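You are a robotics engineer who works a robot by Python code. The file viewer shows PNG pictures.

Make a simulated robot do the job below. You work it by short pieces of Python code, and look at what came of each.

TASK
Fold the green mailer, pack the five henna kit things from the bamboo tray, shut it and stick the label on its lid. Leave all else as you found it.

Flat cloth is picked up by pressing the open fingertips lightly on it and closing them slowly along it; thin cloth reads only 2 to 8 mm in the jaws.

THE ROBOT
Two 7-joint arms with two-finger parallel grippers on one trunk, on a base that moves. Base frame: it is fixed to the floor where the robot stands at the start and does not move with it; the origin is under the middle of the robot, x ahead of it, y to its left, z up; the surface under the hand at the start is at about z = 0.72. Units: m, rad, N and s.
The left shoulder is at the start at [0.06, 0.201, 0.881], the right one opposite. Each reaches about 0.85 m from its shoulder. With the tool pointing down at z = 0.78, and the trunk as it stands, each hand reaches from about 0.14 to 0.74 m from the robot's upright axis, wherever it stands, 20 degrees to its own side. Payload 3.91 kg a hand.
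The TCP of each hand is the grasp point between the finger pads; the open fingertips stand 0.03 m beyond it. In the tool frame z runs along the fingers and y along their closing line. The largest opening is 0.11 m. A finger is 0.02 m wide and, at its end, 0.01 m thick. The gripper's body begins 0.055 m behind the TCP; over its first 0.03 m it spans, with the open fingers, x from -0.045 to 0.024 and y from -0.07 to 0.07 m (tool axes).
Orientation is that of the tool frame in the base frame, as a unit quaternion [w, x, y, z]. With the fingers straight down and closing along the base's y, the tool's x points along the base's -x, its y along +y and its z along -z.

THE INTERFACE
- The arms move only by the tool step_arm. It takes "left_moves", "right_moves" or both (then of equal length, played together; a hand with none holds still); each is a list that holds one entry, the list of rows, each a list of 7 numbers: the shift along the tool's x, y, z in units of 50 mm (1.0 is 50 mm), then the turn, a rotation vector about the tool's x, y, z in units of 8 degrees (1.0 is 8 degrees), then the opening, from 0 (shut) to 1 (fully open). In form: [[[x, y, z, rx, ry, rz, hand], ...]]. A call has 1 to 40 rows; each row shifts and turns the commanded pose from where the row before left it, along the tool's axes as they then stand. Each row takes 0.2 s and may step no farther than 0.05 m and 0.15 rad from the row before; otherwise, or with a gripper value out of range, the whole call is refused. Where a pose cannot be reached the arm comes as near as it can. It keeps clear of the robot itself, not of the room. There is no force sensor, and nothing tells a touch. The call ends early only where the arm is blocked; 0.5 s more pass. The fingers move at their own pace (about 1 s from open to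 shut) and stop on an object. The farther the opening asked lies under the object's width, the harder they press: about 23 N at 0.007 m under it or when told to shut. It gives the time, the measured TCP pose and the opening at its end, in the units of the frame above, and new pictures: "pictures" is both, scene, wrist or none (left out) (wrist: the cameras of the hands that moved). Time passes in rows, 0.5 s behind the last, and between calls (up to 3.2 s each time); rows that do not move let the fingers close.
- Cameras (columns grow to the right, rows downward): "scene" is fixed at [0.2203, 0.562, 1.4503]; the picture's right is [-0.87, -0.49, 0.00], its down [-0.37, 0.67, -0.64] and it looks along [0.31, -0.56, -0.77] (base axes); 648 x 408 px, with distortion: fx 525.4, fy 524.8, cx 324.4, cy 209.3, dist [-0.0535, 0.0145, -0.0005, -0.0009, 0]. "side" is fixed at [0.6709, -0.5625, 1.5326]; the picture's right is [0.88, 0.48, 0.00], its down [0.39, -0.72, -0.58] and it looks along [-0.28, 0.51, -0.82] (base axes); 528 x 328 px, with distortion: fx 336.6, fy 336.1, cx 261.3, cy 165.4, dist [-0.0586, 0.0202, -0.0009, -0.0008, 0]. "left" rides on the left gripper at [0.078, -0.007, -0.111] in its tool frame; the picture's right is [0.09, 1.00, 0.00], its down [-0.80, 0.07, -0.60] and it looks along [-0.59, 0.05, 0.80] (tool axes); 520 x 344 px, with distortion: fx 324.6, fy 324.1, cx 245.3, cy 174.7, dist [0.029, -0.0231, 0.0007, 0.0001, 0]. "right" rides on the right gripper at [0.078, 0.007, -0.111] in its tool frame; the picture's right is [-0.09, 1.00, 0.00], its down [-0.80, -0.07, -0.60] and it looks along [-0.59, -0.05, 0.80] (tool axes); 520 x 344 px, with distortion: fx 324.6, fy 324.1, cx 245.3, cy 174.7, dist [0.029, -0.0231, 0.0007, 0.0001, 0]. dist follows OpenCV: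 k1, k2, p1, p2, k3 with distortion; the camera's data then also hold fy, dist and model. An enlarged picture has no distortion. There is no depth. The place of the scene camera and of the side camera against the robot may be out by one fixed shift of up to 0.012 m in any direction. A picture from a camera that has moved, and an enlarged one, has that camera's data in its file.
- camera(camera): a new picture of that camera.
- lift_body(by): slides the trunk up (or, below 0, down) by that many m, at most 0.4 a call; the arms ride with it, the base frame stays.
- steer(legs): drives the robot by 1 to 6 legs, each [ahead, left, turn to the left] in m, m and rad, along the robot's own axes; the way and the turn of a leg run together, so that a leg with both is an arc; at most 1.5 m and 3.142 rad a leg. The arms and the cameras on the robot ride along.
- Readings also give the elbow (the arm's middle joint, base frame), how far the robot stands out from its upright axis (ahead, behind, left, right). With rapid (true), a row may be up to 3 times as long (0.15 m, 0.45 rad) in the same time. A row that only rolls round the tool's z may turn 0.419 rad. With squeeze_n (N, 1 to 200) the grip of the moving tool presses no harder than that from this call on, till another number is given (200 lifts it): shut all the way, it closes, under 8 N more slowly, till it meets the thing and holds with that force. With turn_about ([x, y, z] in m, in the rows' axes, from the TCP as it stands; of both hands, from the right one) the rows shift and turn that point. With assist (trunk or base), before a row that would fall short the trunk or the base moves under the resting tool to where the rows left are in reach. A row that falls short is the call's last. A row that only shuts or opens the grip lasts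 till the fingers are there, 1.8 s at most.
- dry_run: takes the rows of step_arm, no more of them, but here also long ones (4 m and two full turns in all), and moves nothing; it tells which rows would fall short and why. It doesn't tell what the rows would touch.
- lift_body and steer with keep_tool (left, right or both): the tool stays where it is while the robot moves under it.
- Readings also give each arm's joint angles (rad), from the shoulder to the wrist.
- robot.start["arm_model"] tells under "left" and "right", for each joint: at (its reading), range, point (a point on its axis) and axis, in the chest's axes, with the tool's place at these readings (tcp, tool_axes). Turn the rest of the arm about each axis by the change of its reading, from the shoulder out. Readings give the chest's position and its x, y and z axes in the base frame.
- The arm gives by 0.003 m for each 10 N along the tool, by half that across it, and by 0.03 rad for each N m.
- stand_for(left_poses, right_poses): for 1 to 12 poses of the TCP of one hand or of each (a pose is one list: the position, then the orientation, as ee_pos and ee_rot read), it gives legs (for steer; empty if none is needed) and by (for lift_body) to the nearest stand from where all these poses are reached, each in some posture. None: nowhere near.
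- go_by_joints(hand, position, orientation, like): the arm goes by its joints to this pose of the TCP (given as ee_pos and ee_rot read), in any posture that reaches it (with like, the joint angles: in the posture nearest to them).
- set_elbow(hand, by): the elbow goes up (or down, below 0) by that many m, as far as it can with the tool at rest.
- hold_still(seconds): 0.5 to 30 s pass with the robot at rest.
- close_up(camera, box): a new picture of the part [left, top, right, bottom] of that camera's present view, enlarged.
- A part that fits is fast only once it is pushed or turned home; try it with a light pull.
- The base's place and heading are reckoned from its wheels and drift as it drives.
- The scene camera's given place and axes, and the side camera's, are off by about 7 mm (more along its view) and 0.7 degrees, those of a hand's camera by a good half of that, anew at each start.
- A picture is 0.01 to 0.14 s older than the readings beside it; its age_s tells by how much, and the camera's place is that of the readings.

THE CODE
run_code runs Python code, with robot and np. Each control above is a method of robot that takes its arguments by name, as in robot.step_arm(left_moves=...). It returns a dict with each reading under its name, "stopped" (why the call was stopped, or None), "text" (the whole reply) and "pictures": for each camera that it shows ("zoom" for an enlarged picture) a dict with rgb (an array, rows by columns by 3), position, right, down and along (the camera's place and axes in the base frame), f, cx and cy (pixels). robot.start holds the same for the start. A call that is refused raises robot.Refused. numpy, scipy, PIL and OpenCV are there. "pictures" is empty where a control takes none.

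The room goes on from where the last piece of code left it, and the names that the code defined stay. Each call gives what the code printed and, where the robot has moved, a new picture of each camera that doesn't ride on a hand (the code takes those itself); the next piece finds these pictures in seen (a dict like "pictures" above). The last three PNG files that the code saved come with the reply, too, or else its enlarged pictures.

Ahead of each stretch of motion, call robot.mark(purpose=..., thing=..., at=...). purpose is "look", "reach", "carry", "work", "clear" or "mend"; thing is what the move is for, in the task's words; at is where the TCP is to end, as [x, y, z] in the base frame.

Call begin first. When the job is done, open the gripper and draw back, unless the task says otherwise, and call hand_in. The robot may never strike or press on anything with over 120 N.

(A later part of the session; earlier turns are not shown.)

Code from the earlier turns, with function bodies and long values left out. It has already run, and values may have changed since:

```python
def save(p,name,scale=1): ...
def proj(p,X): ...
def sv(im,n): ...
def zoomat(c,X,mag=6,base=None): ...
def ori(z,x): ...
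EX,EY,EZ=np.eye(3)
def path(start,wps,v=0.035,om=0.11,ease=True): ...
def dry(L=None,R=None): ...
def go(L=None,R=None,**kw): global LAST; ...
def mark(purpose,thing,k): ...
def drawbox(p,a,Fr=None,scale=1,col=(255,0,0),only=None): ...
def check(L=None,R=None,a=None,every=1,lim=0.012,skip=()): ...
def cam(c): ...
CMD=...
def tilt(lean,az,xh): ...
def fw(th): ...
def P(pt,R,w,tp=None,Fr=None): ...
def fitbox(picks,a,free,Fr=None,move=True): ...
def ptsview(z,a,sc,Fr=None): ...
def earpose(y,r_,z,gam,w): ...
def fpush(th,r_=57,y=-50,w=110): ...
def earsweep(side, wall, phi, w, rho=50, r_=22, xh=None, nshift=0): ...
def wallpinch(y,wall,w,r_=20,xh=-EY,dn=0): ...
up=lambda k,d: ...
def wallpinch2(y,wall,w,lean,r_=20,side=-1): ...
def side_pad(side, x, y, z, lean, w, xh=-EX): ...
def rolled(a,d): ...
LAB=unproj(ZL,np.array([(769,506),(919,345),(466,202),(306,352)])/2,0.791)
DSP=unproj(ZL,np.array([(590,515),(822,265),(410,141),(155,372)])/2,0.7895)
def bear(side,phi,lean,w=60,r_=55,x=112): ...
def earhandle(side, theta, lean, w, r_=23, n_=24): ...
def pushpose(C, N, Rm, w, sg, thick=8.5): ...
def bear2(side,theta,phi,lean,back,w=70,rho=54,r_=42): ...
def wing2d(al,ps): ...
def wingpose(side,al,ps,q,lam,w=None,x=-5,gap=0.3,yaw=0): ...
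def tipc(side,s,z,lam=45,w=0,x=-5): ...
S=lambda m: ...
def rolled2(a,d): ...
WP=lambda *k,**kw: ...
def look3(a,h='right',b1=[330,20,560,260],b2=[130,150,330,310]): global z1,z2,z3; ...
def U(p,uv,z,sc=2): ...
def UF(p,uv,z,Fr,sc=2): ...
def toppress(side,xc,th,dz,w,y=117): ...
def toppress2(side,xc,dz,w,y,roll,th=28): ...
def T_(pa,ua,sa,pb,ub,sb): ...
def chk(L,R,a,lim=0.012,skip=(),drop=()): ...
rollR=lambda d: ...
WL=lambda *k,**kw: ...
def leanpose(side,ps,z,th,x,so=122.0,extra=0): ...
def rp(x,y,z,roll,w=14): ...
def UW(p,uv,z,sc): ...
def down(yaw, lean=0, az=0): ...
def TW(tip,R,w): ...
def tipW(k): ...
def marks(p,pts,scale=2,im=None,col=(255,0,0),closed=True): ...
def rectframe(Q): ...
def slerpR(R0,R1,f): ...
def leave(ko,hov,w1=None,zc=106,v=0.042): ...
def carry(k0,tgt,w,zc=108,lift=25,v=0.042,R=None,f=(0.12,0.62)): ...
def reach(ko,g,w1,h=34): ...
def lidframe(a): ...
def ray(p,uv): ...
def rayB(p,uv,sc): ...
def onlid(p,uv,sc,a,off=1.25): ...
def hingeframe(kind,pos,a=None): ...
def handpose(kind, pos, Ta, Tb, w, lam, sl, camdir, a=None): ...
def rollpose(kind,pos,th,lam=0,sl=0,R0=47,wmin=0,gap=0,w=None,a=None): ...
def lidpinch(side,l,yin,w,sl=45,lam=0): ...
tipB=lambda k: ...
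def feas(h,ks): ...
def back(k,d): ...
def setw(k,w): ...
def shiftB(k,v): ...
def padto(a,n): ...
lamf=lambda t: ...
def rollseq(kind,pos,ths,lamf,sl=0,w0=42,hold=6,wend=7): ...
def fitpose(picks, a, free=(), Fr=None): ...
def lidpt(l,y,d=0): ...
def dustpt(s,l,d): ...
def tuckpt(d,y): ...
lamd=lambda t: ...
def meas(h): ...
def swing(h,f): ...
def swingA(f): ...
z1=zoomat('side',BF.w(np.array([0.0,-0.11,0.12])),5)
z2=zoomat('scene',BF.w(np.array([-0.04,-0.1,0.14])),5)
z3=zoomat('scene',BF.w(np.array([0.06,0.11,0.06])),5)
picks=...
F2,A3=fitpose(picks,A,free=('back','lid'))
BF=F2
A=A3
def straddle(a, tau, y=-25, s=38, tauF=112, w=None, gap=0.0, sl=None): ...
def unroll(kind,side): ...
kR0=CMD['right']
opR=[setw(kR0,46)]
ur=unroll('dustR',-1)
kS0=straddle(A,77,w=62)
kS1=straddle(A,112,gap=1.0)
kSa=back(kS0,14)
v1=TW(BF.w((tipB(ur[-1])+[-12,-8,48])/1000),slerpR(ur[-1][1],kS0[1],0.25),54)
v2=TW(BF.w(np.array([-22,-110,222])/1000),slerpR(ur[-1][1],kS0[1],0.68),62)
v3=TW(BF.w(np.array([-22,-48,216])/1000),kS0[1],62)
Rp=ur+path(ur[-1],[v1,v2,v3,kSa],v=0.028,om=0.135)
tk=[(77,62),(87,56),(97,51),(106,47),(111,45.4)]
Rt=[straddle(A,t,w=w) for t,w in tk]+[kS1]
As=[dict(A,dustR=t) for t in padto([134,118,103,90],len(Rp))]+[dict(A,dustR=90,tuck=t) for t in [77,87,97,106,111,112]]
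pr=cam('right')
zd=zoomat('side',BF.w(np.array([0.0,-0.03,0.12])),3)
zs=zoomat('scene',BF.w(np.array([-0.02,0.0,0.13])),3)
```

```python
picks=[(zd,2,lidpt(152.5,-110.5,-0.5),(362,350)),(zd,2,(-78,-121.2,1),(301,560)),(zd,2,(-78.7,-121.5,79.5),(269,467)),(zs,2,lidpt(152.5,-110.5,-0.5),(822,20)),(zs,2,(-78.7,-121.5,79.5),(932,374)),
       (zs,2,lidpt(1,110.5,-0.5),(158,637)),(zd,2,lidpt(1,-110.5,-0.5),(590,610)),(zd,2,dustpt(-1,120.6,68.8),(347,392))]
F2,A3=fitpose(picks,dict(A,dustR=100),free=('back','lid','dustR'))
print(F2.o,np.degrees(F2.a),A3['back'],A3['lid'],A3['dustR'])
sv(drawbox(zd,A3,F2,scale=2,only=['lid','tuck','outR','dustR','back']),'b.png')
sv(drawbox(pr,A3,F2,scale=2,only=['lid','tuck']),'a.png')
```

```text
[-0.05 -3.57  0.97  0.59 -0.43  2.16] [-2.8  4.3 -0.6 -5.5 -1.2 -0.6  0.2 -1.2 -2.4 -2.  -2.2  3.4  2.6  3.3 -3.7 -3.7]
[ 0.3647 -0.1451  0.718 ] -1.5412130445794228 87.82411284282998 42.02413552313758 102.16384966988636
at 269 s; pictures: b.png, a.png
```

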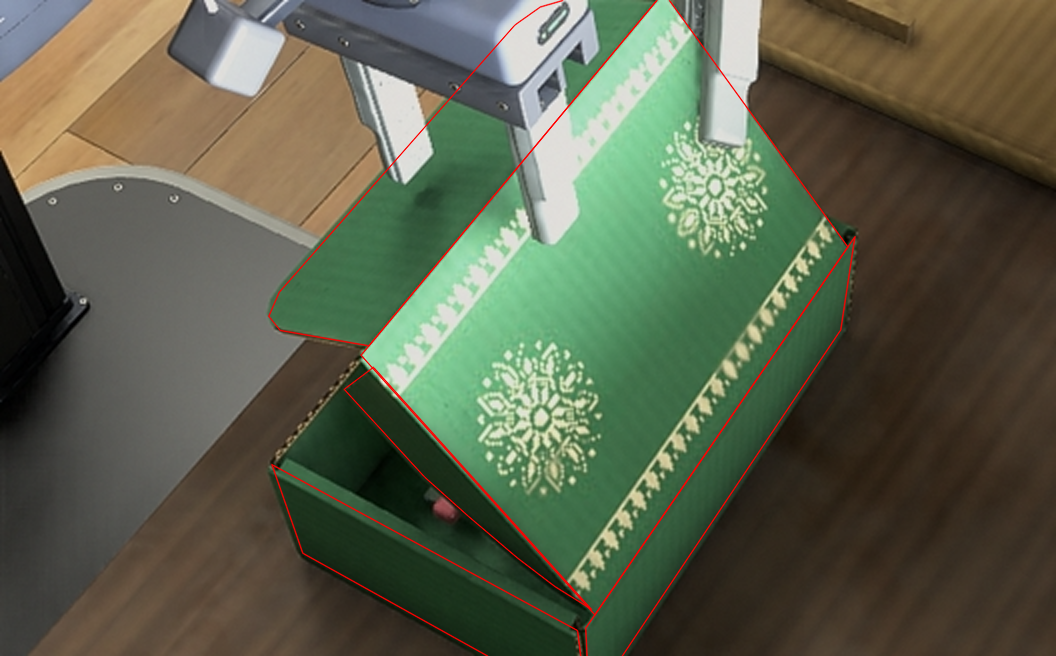

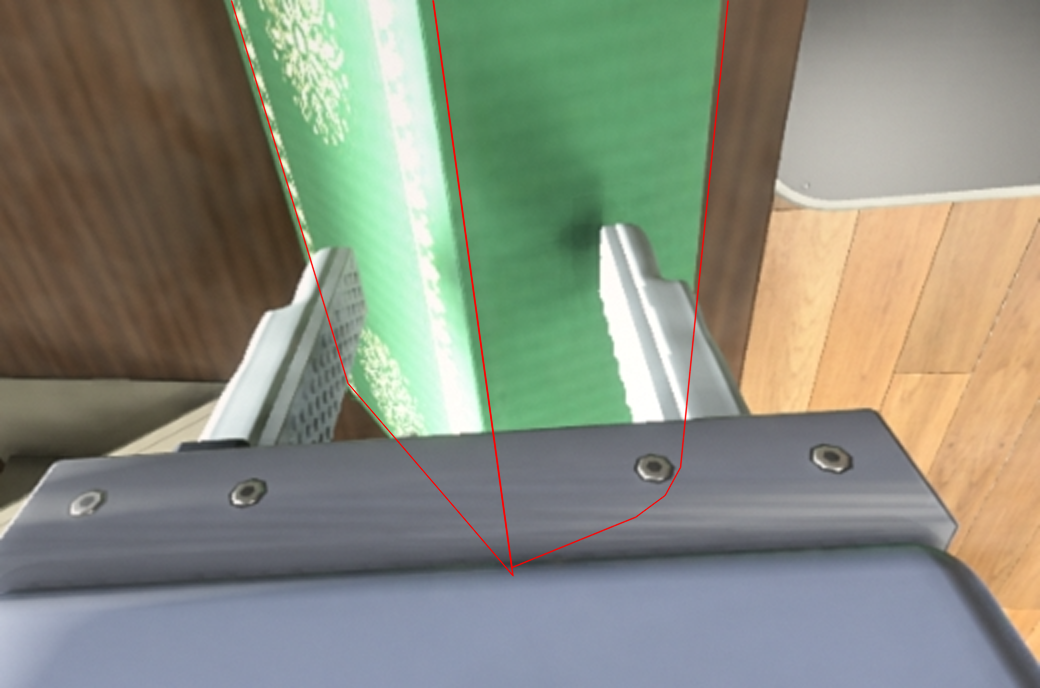

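```python
BF=F2; A=A3
kS1=straddle(A,112,gap=2.0); print(kS1[2])
Rt=[straddle(A,t,w=w,gap=2.0) for t,w in [(77,62),(87,56),(97,51),(106,47),(111,46)]]+[kS1,kS1]
mark('work','green mailer: bend the tuck flap in',kS1)
r=go(None,Rt); A['tuck']=112
pr=cam('right'); zd=zoomat('side',BF.w(np.array([-0.02,-0.05,0.14])),4)
sv(drawbox(pr,A,scale=2,only=['lid','tuck','front']),'a.png'); sv(drawbox(zd,A,scale=2,only=['lid','tuck','front']),'b.png')
kL0=CMD['left']; opL=[setw(kL0,46)]
ul=[rollpose('dustL',92,t,0,40,w=46) for t in (134,118,103,90)]
kLw=P((10,180,165),tilt(30,90,EY),30)
Lp=ul+path(ul[-1],[setw(shiftB(ul[-1],[0,22,4]),46),kLw],v=0.028,om=0.135)
for k in opL+Lp: print(tipB(k),round(k[2]*1000))
check(Lp,None,[dict(A,dustL=t) for t in padto([134,118,103,100],len(Lp))],1,0.015)
```

```text
0.04624285582712417
left tip(box mm) [ 22.8  82.  147.4] err mm [ 1.3 -0.1  3.8] err deg [-0.1 -0.4 -0.3] w 6.7 q [ 0.7   1.12  0.79  1.93  0.54  0.05 -2.92]
right tip(box mm) [-14.3 -24.7 166.7] err mm [-0.4  0.3 -0.6] err deg [-0.1  0.3 -0. ] w 45.8 q [-0.38  0.7  -0.09  1.83 -0.52  0.68 -0.84]
t 270.2 stopped None chest z 1.0703
[ 22.1  81.1 142.8] 46
[ 20.8  89.  141.7] 46
[ 16.3  97.8 137.9] 46
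[ 13.8 107.3 135.8] 46
[ 13.3 115.9 135.4] 46
[ 13.2 136.8 139. ] 46
[ 13.7 145.2 142.9] 44
[ 13.9 152.9 146.7] 42
[ 13.9 159.9 150.3] 40
[ 13.5 166.2 153.9] 38
[ 12.7 171.6 157.4] 36
[ 11.6 175.8 160.7] 34
[ 10.6 178.7 163.4] 32
[ 10. 180. 165.] 30
rows 13 joint margin {'left': [np.float64(0.18), 7, 0], 'right': [np.float64(0.82), 4, 0]} end q {'left': [0.21, 0.74, 0.23, 1.65, 0.03, 0.79, -1.65], 'right': [-0.37, 0.69, -0.09, 1.83, -0.52, 0.67, -0.84]}
  near: right/f+/tuck 2.3@0, left/f-/dustL 3.2@0, right/f-/lid 5.7@0, left/f+/lid 7.8@3, left/f+/dustL 7.9@3, left/F+/lid 10.3@2, left/F+/dustL 10.8@2, left/F-/dustL 11.2@0, right/F+/tuck 12.7@0, right/F-/lid 13.8@0
at 270 s; pictures: scene, side, a.png, b.png
```

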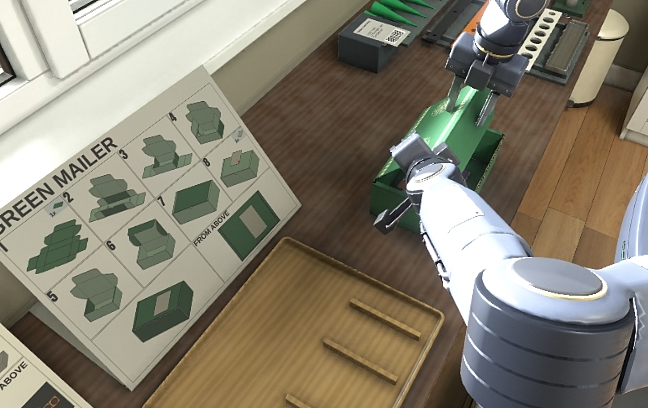

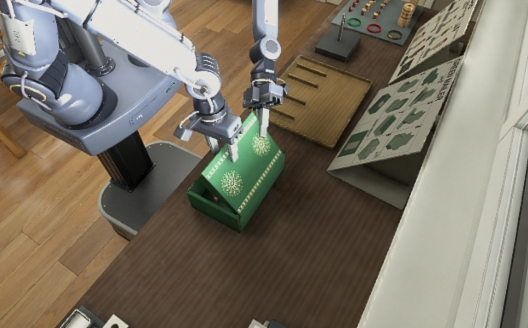

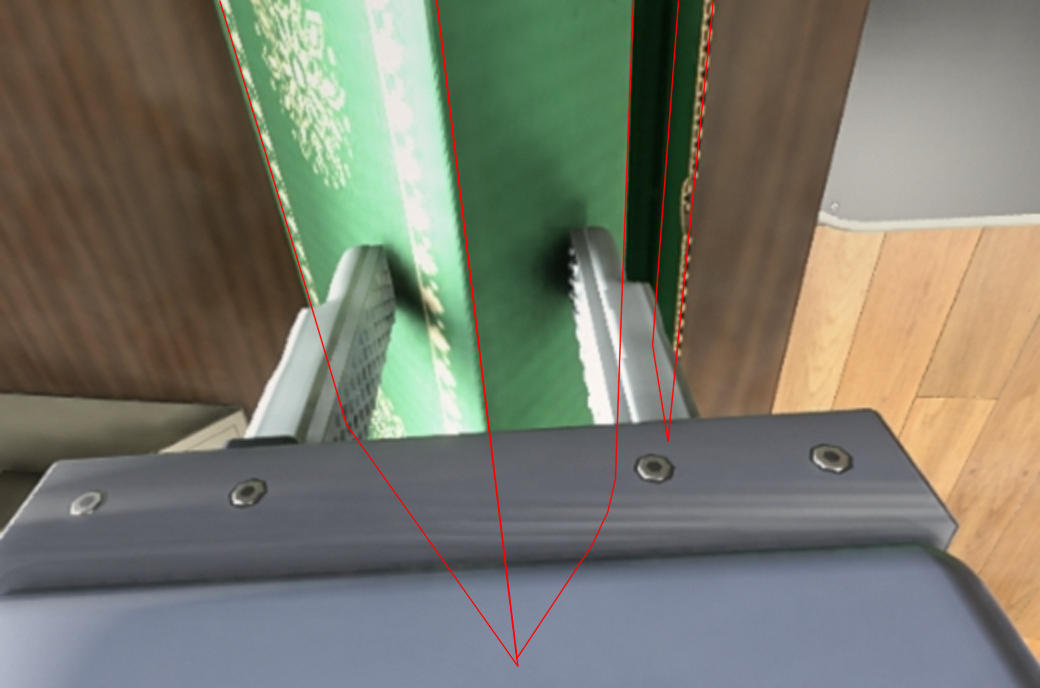

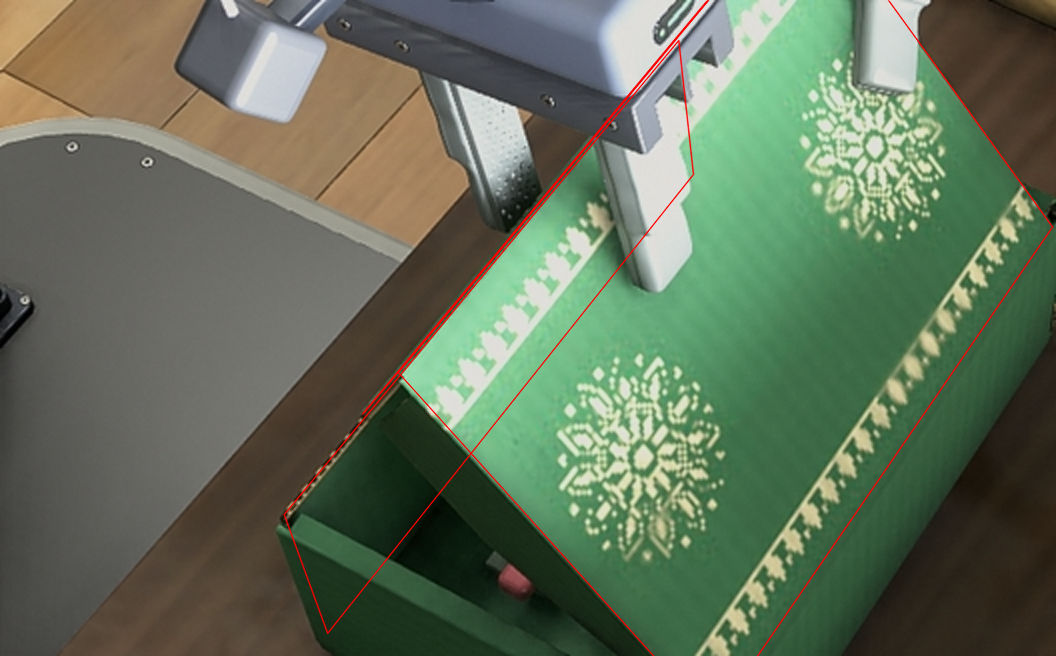

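```python
Lp=ul+path(ul[-1],[setw(shiftB(ul[-1],[0,22,4]),46),kLw],v=0.03,om=0.148)
mark('clear','green mailer: let the left dust flap in',kLw)
r=go(opL+Lp,None); A['dustL']=102
pr=cam('right'); pl=cam('left'); zd=zoomat('side',BF.w(np.array([0.0,0.0,0.11])),2.6); zs=zoomat('scene',BF.w(np.array([0.0,0.0,0.11])),2.6)
sv(drawbox(pl,A,scale=2,only=['lid','tuck','front','dustL','outL']),'a.png'); sv(drawbox(zd,A,scale=2,only=['lid','outR','back','dustR']),'b.png'); sv(drawbox(zs,A,scale=2,only=['lid','outL','front','dustL','tuck']),'c.png')
```

```text
left tip(box mm) [ 11.3 180.8 167.3] err mm [1.2 0.  1. ] err deg [ 0.1 -0.3  0.1] w 29.6 q [ 0.13  0.73  0.13  1.65  0.12  0.79 -1.73]
right tip(box mm) [-14.  -24.5 167. ] err mm [-0.2  0.5 -0.3] err deg [-0.1  0.1  0.1] w 46.3 q [-0.38  0.69 -0.09  1.83 -0.52  0.67 -0.83]
t 274.6 stopped None chest z 1.07
at 275 s; pictures: scene, side, a.png, b.png, c.png
```

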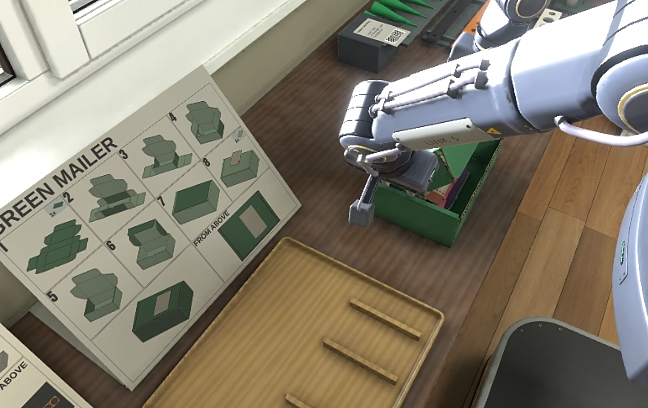

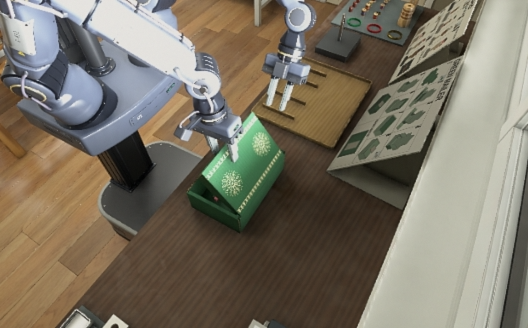

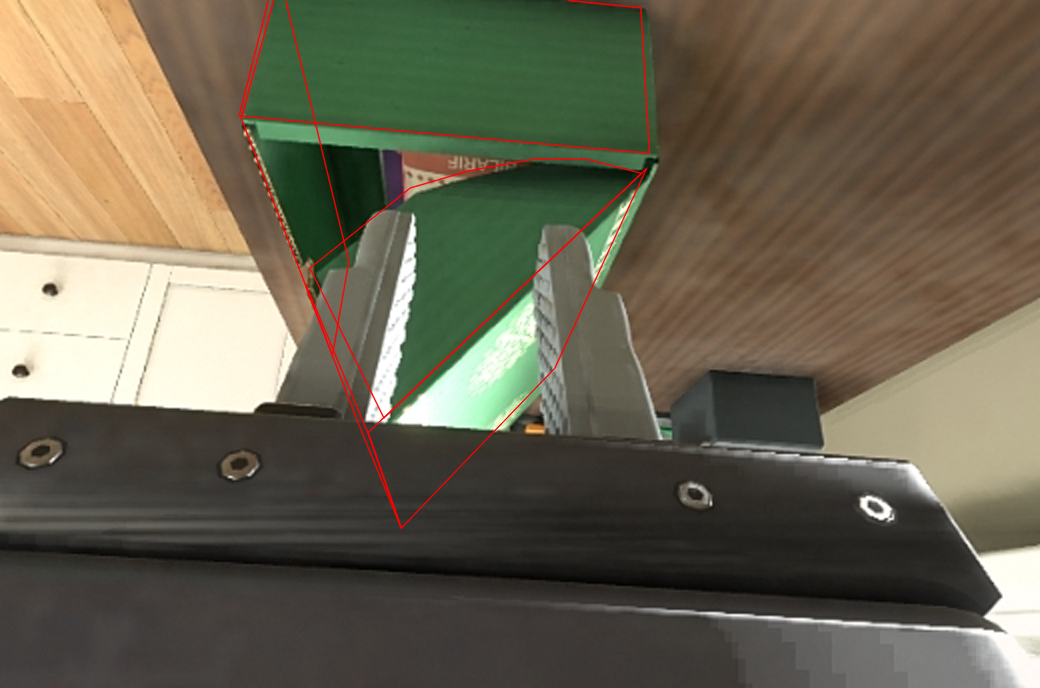

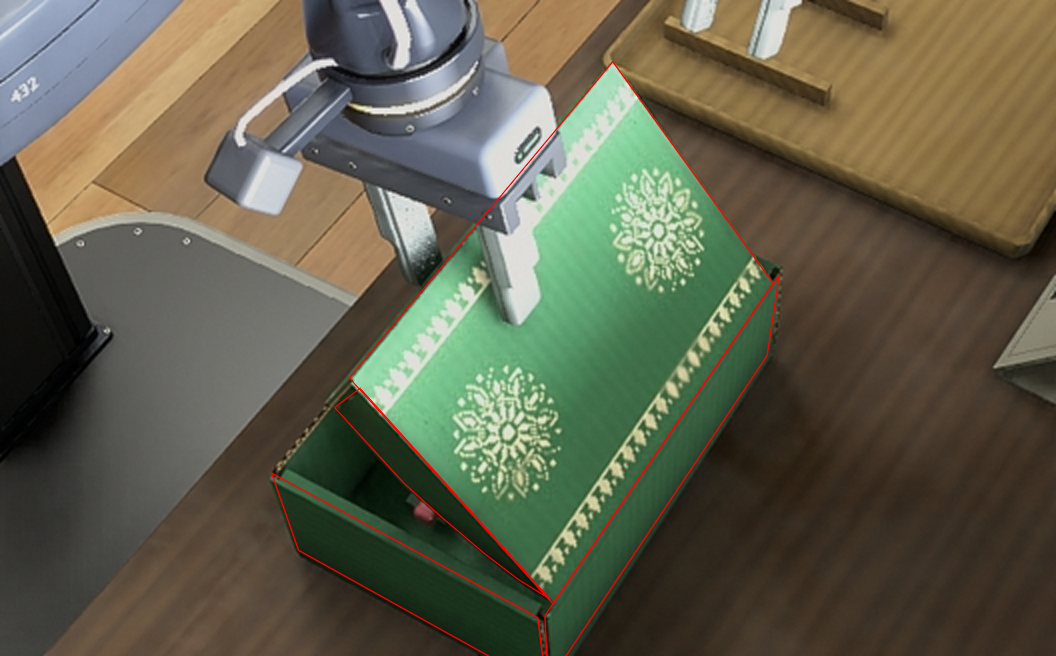

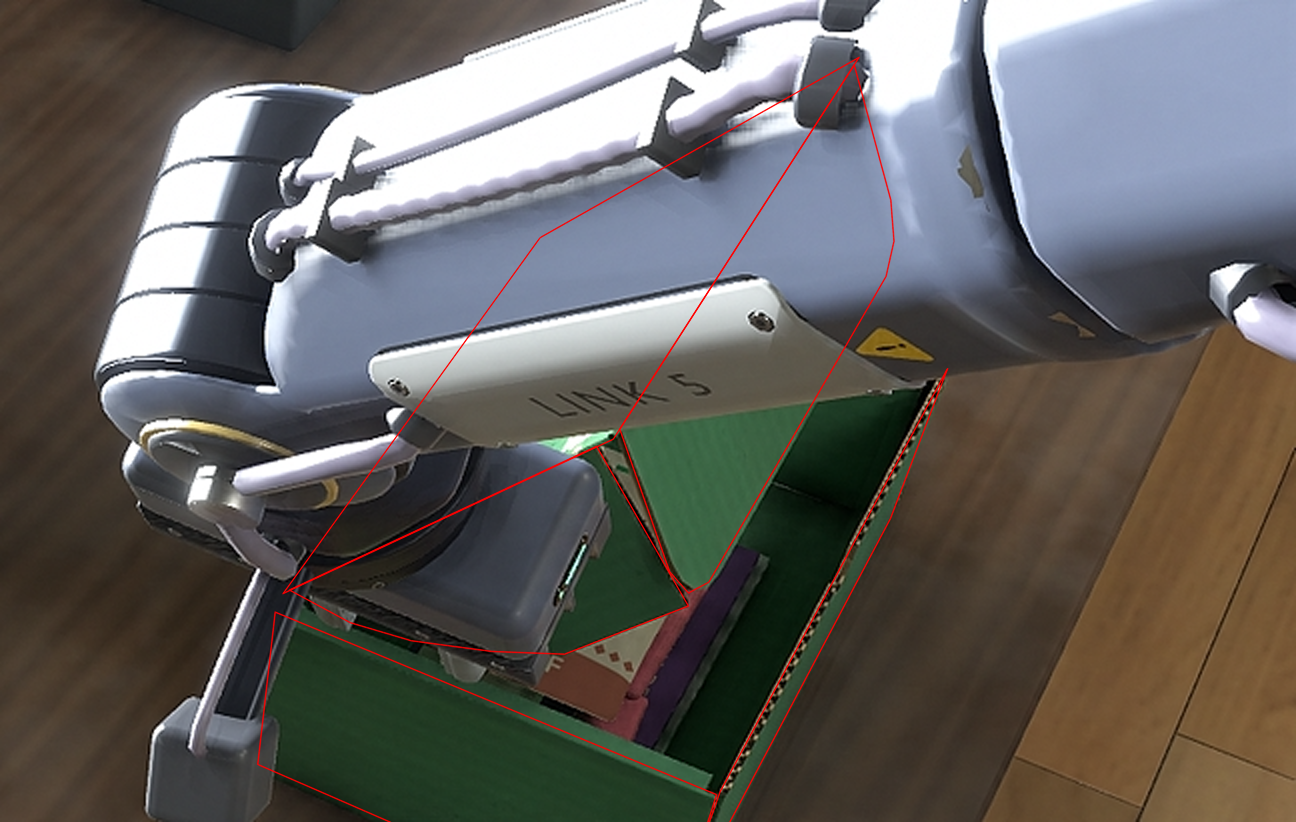

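```python
e0=180-A['back']-A['lid']; print(e0)
def Ae(e,tau=112):
    b=np.interp(e,[0,e0],[89.3,A['back']]); return dict(A,back=b,lid=180-b-e,tuck=tau)
wS=CMD['right'][2]*1000
def lidpress(e,lam,gap=0.5,y=-25,s=38,w=wS):
    H,u,n=lidframe(Ae(e)); PL=H+(152-s)*u+y*EY-(1.25+gap)*n; l=np.radians(lam)
    ch=np.array([np.cos(l),0,np.sin(l)]); z=np.array([np.sin(l),0,-np.cos(l)])
    return P(PL-ch*w/2+EZ*max(0,-7*np.sin(np.radians(lam+e))),ori(z,-EY),w)
es=[48,43.5,38,32.5,27.5,23.5,21]
Ra=[straddle(Ae(e),112,gap=2.0) for e in es]
zz=BF.R.T@Ra[-1][1][:,2]; lam0=np.degrees(np.arctan2(zz[0],-zz[2])); print(lam0)
ph=[(19.3,29,2,108),(16.8,21.5,1.6,103),(13.3,13.7,1.2,99),(9.3,6,0.8,96),(5.3,-0.5,0.5,93),(1.8,-5,0.5,91),(-0.4,-6,0.5,90),(-1,-6,0.5,90)]
Rb=[lidpress(e,l,g) for e,l,g,t in ph]
As=[Ae(e) for e in es]+[Ae(e,t) for e,l,g,t in ph]
for k in [CMD['right']]+Ra+Rb: print(tipB(k),round(k[2]*1000,1))
check(None,Ra+Rb,As,1,0.015); dry(None,Ra+Rb)
```

```text
50.15175163403244
36.385836447498505
[-13.5 -25.  165.9] 46.2
[-16.8 -25.  162.3] 46.2
[-23.2 -25.  154.5] 46.2
[-30.2 -25.  144.3] 46.2
[-36.1 -25.  133.5] 46.2
[-40.6 -25.  123.2] 46.2
[-43.5 -25.  114.8] 46.2
[-45.1 -25.  109.4] 46.2
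[-48.  -25.  108.8] 46.2
[-51.2 -25.  106.4] 46.2
[-54.4 -25.  102.4] 46.2
[-56.8 -25.   97.3] 46.2
[-58.3 -25.   91.7] 46.2
[-58.9 -25.   87. ] 46.2
[-59.1 -25.   83.4] 46.2
[-59.1 -25.   82.3] 46.2
rows 15 joint margin {'left': [np.float64(1.01), 4, 14], 'right': [np.float64(0.36), 4, 6]} end q {'left': [0.13, 0.73, 0.13, 1.65, 0.12, 0.79, -1.73], 'right': [-0.1, 0.9, 0.17, 1.8, -0.68, 0.76, -0.73]}
  near: right/f+/tuck 2.3@6, right/f-/lid 3.3@12, right/f+/lid 8.2@11, right/f+/front 8.2@14, right/F+/tuck 12.1@9, right/F+/lid 12.1@9, right/F-/lid 13.8@4
dry 15 rows: every row is in reach
at 275 s; pictures: scene, side
```

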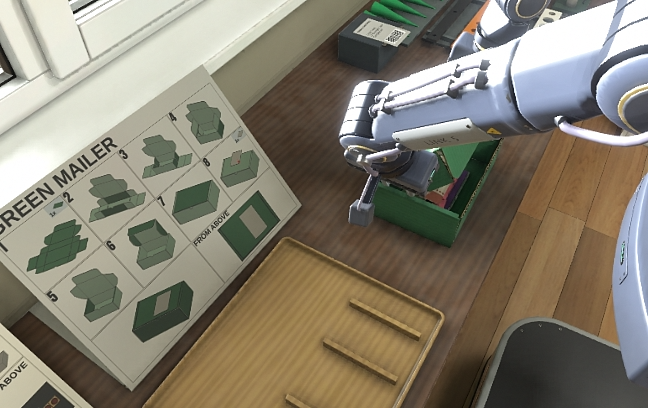

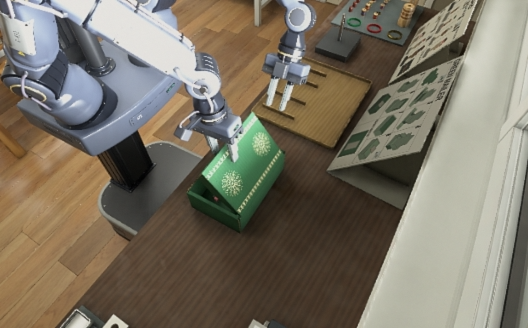

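```python
mark('work','green mailer: shut the lid, tuck flap inside the front wall',Rb[-1])
r=go(None,Ra); A21=Ae(21)
pr=cam('right'); pl=cam('left'); zd=zoomat('side',BF.w(np.array([-0.01,0.0,0.09])),2.6); zs=zoomat('scene',BF.w(np.array([-0.05,0.03,0.09])),4)
sv(drawbox(pr,A21,scale=2,only=['lid','tuck','front']),'a.png'); sv(drawbox(zd,A21,scale=2,only=['lid','outR','back','dustR']),'b.png'); sv(drawbox(zs,A21,scale=2,only=['lid','outL','front']),'c.png')
```

```text
left tip(box mm) [ 11.4 181.1 167.5] err mm [1.3 0.3 1.2] err deg [ 0.1 -0.3  0.1] w 29.6 q [ 0.13  0.73  0.12  1.65  0.12  0.79 -1.73]
right tip(box mm) [-45.6 -23.  111.3] err mm [0.5 1.9 0.7] err deg [0.2 0.2 0.2] w 46.4 q [-1.25  1.3  -1.    2.3  -0.54 -0.48 -0.21]
t 276.5 stopped None chest z 1.071
at 276 s; pictures: scene, side, a.png, b.png, c.png
```

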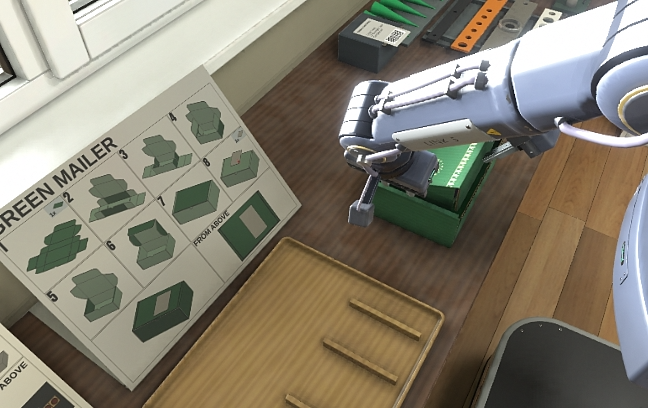

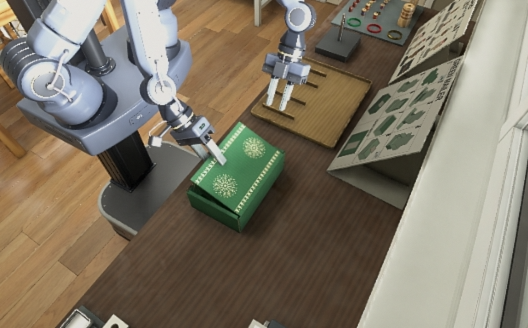

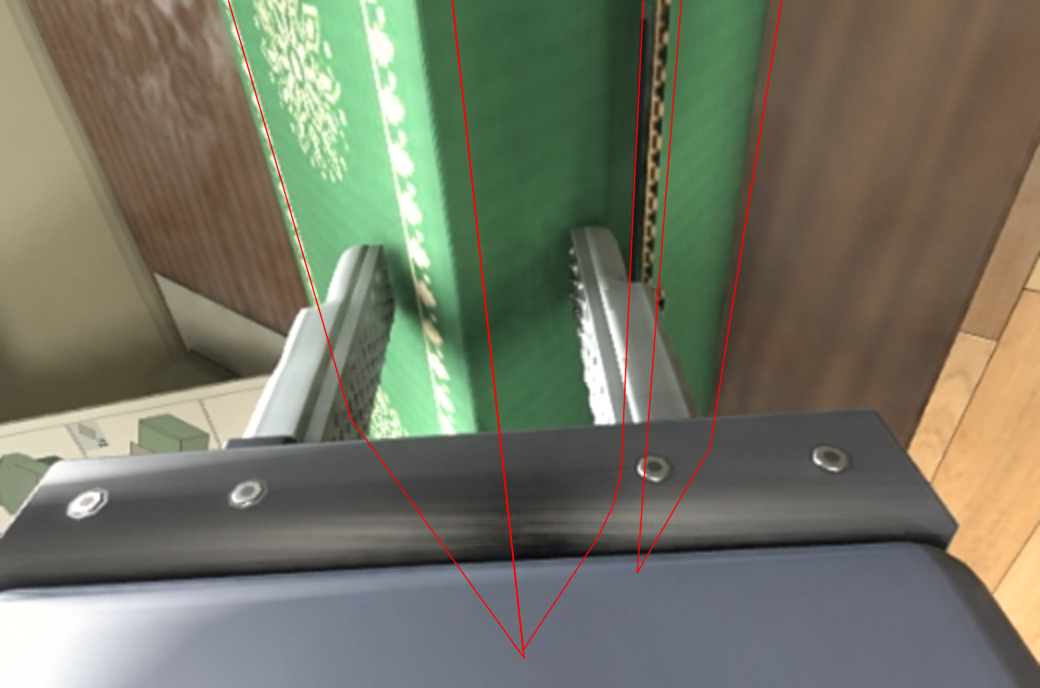

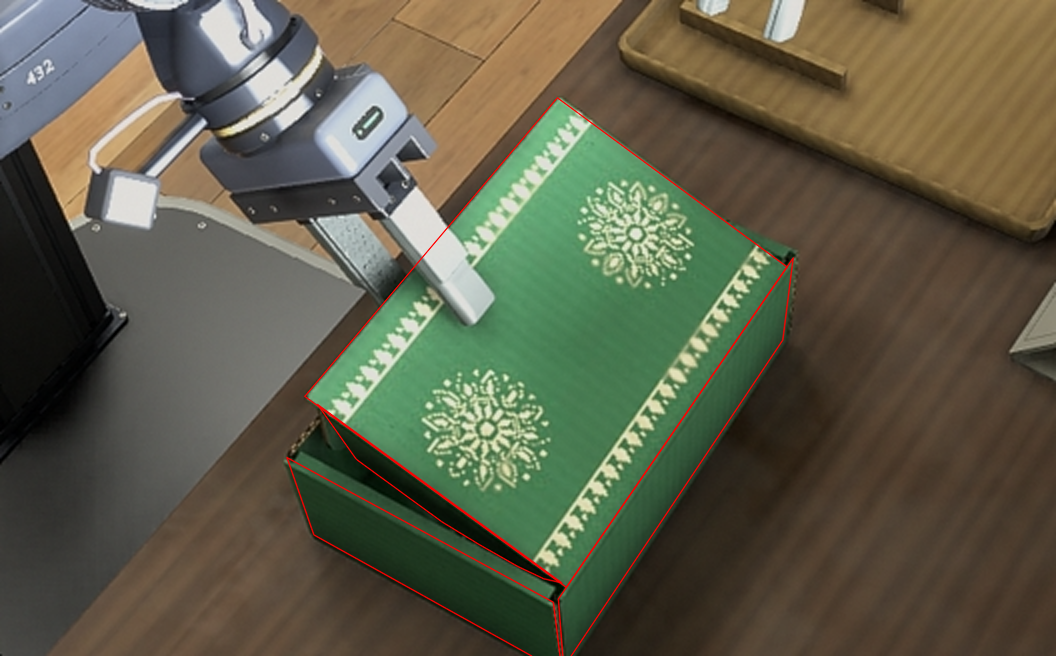

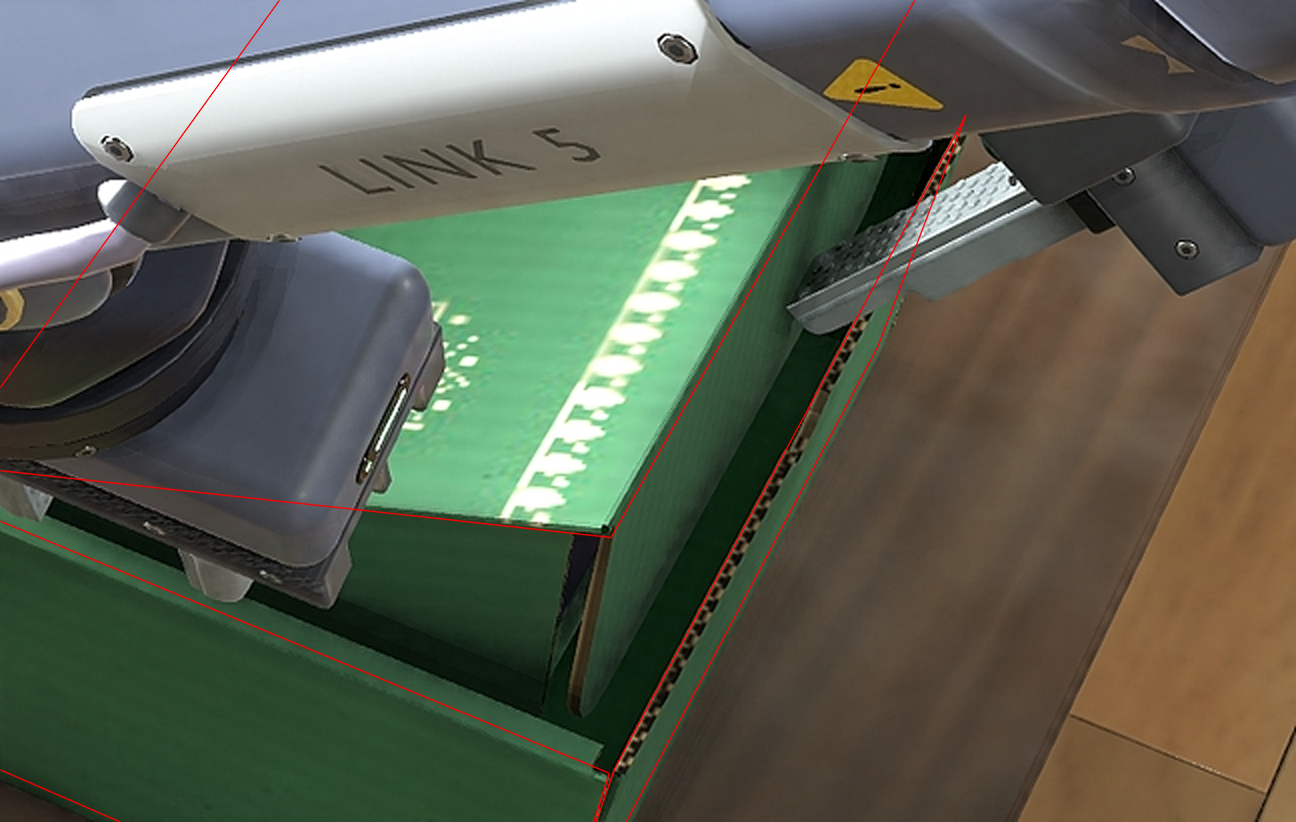

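```python
r=go(None,Rb+[Rb[-1]]); A=Ae(0,90)
pr=cam('right'); pl=cam('left'); zd=zoomat('side',BF.w(np.array([-0.01,0.0,0.07])),2.8); zs=zoomat('scene',BF.w(np.array([-0.05,0.05,0.07])),4)
sv(drawbox(pl,A,scale=2,only=['lid','outL']),'a.png'); sv(drawbox(zd,A,scale=2,only=['lid','outR','back']),'b.png'); sv(drawbox(zs,A,scale=2,only=['lid','outL','front']),'c.png')
```

```text
left tip(box mm) [ 11.3 180.4 167.6] err mm [ 1.2 -0.4  1.3] err deg [ 0.1 -0.3  0.1] w 29.6 q [ 0.13  0.73  0.13  1.65  0.12  0.79 -1.73]
right tip(box mm) [-58.6 -24.4  83.8] err mm [ 0.2  0.7 -0. ] err deg [-0.1 -0.2 -0.2] w 45.7 q [-0.15  0.9   0.11  1.8  -0.62  0.73 -0.76]
t 278.4 stopped None chest z 1.0703
at 278 s; pictures: scene, side, a.png, b.png, c.png
```

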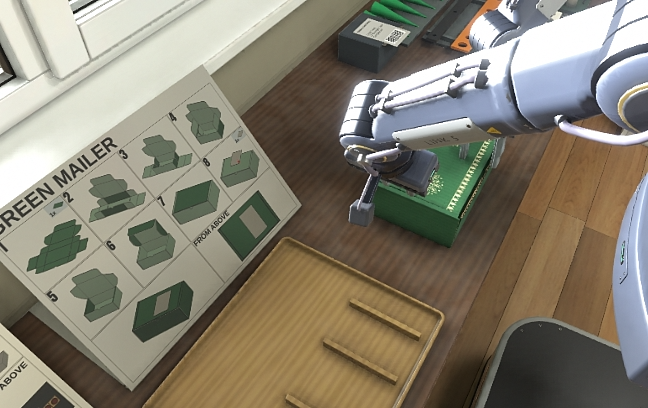

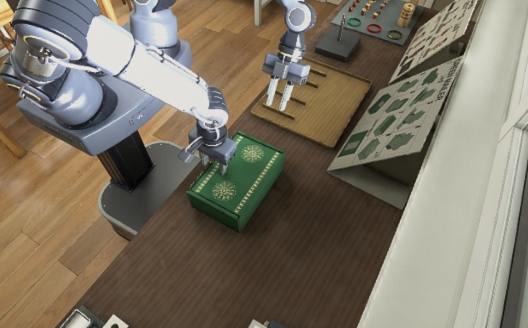

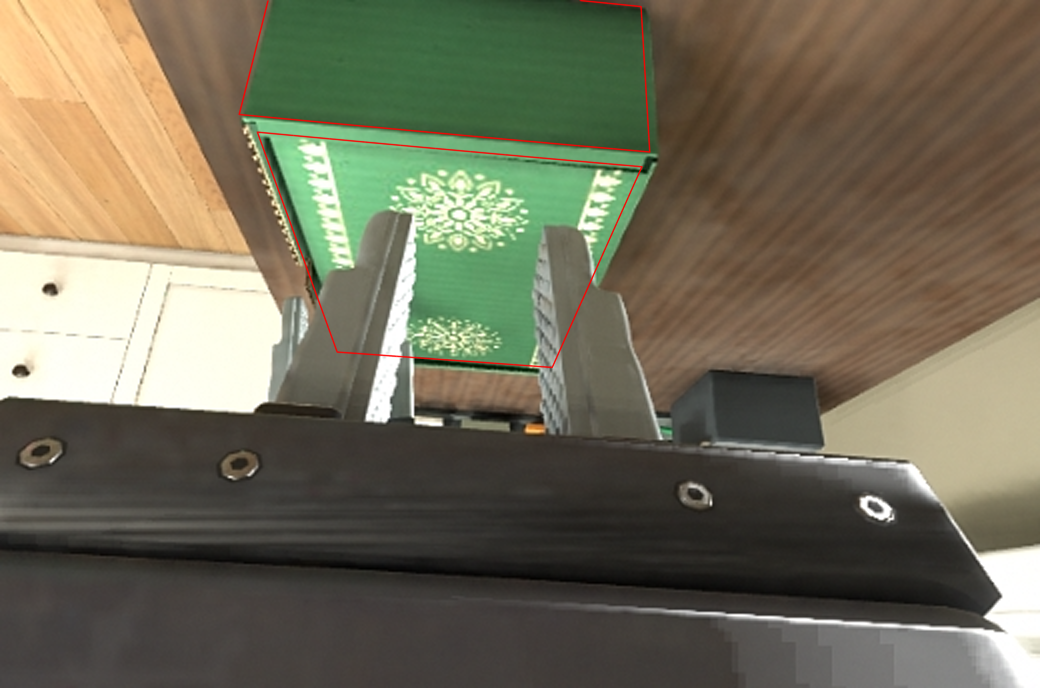

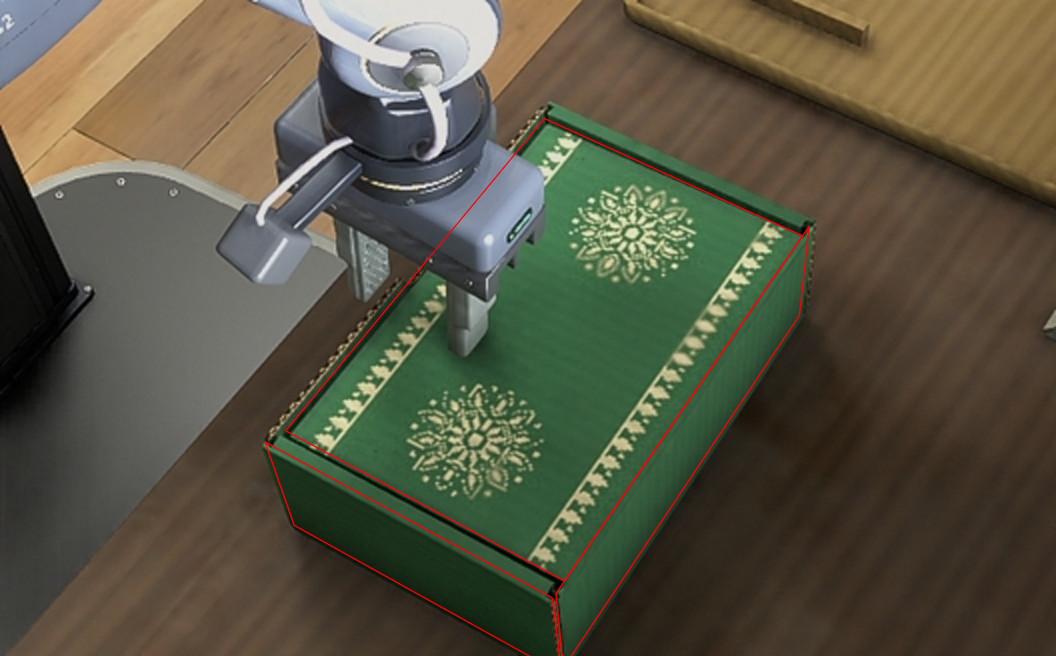

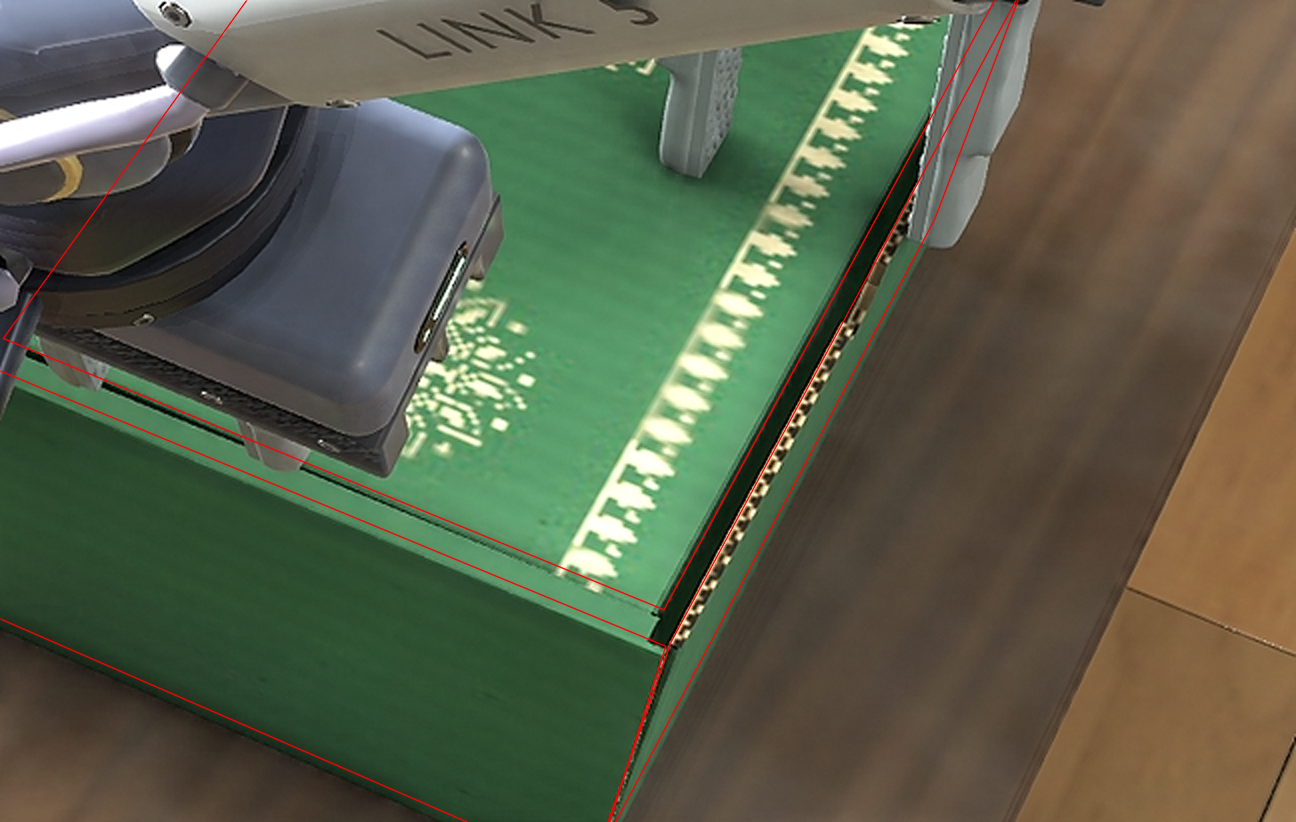

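```python
print(np.round(LAB,4),np.round(DSP,4))
zl=zoomat('scene',[0.64,-0.485,0.78],6); save(zl,'a.png',2)
ps=cam('scene'); pd=cam('side')
print(proj(pd,[0.6,-0.485,0.79]))
z=zoomat('scene',[0.52,-0.55,0.76],2.5); save(z,'b.png',2)
z2=zoomat('left',[0.62,-0.485,0.77],4); save(z2,'c.png',2)
```

```text
[[ 0.5841 -0.4464  0.791 ]
 [ 0.5808 -0.5219  0.791 ]
 [ 0.6948 -0.5275  0.791 ]
 [ 0.6981 -0.4525  0.791 ]] [[ 0.617  -0.4266  0.7895]
 [ 0.6138 -0.5449  0.7895]
 [ 0.719  -0.5482  0.7895]
 [ 0.7245 -0.4311  0.7895]]
[250.9308 341.3451]
at 278 s; pictures: a.png, b.png, c.png
```

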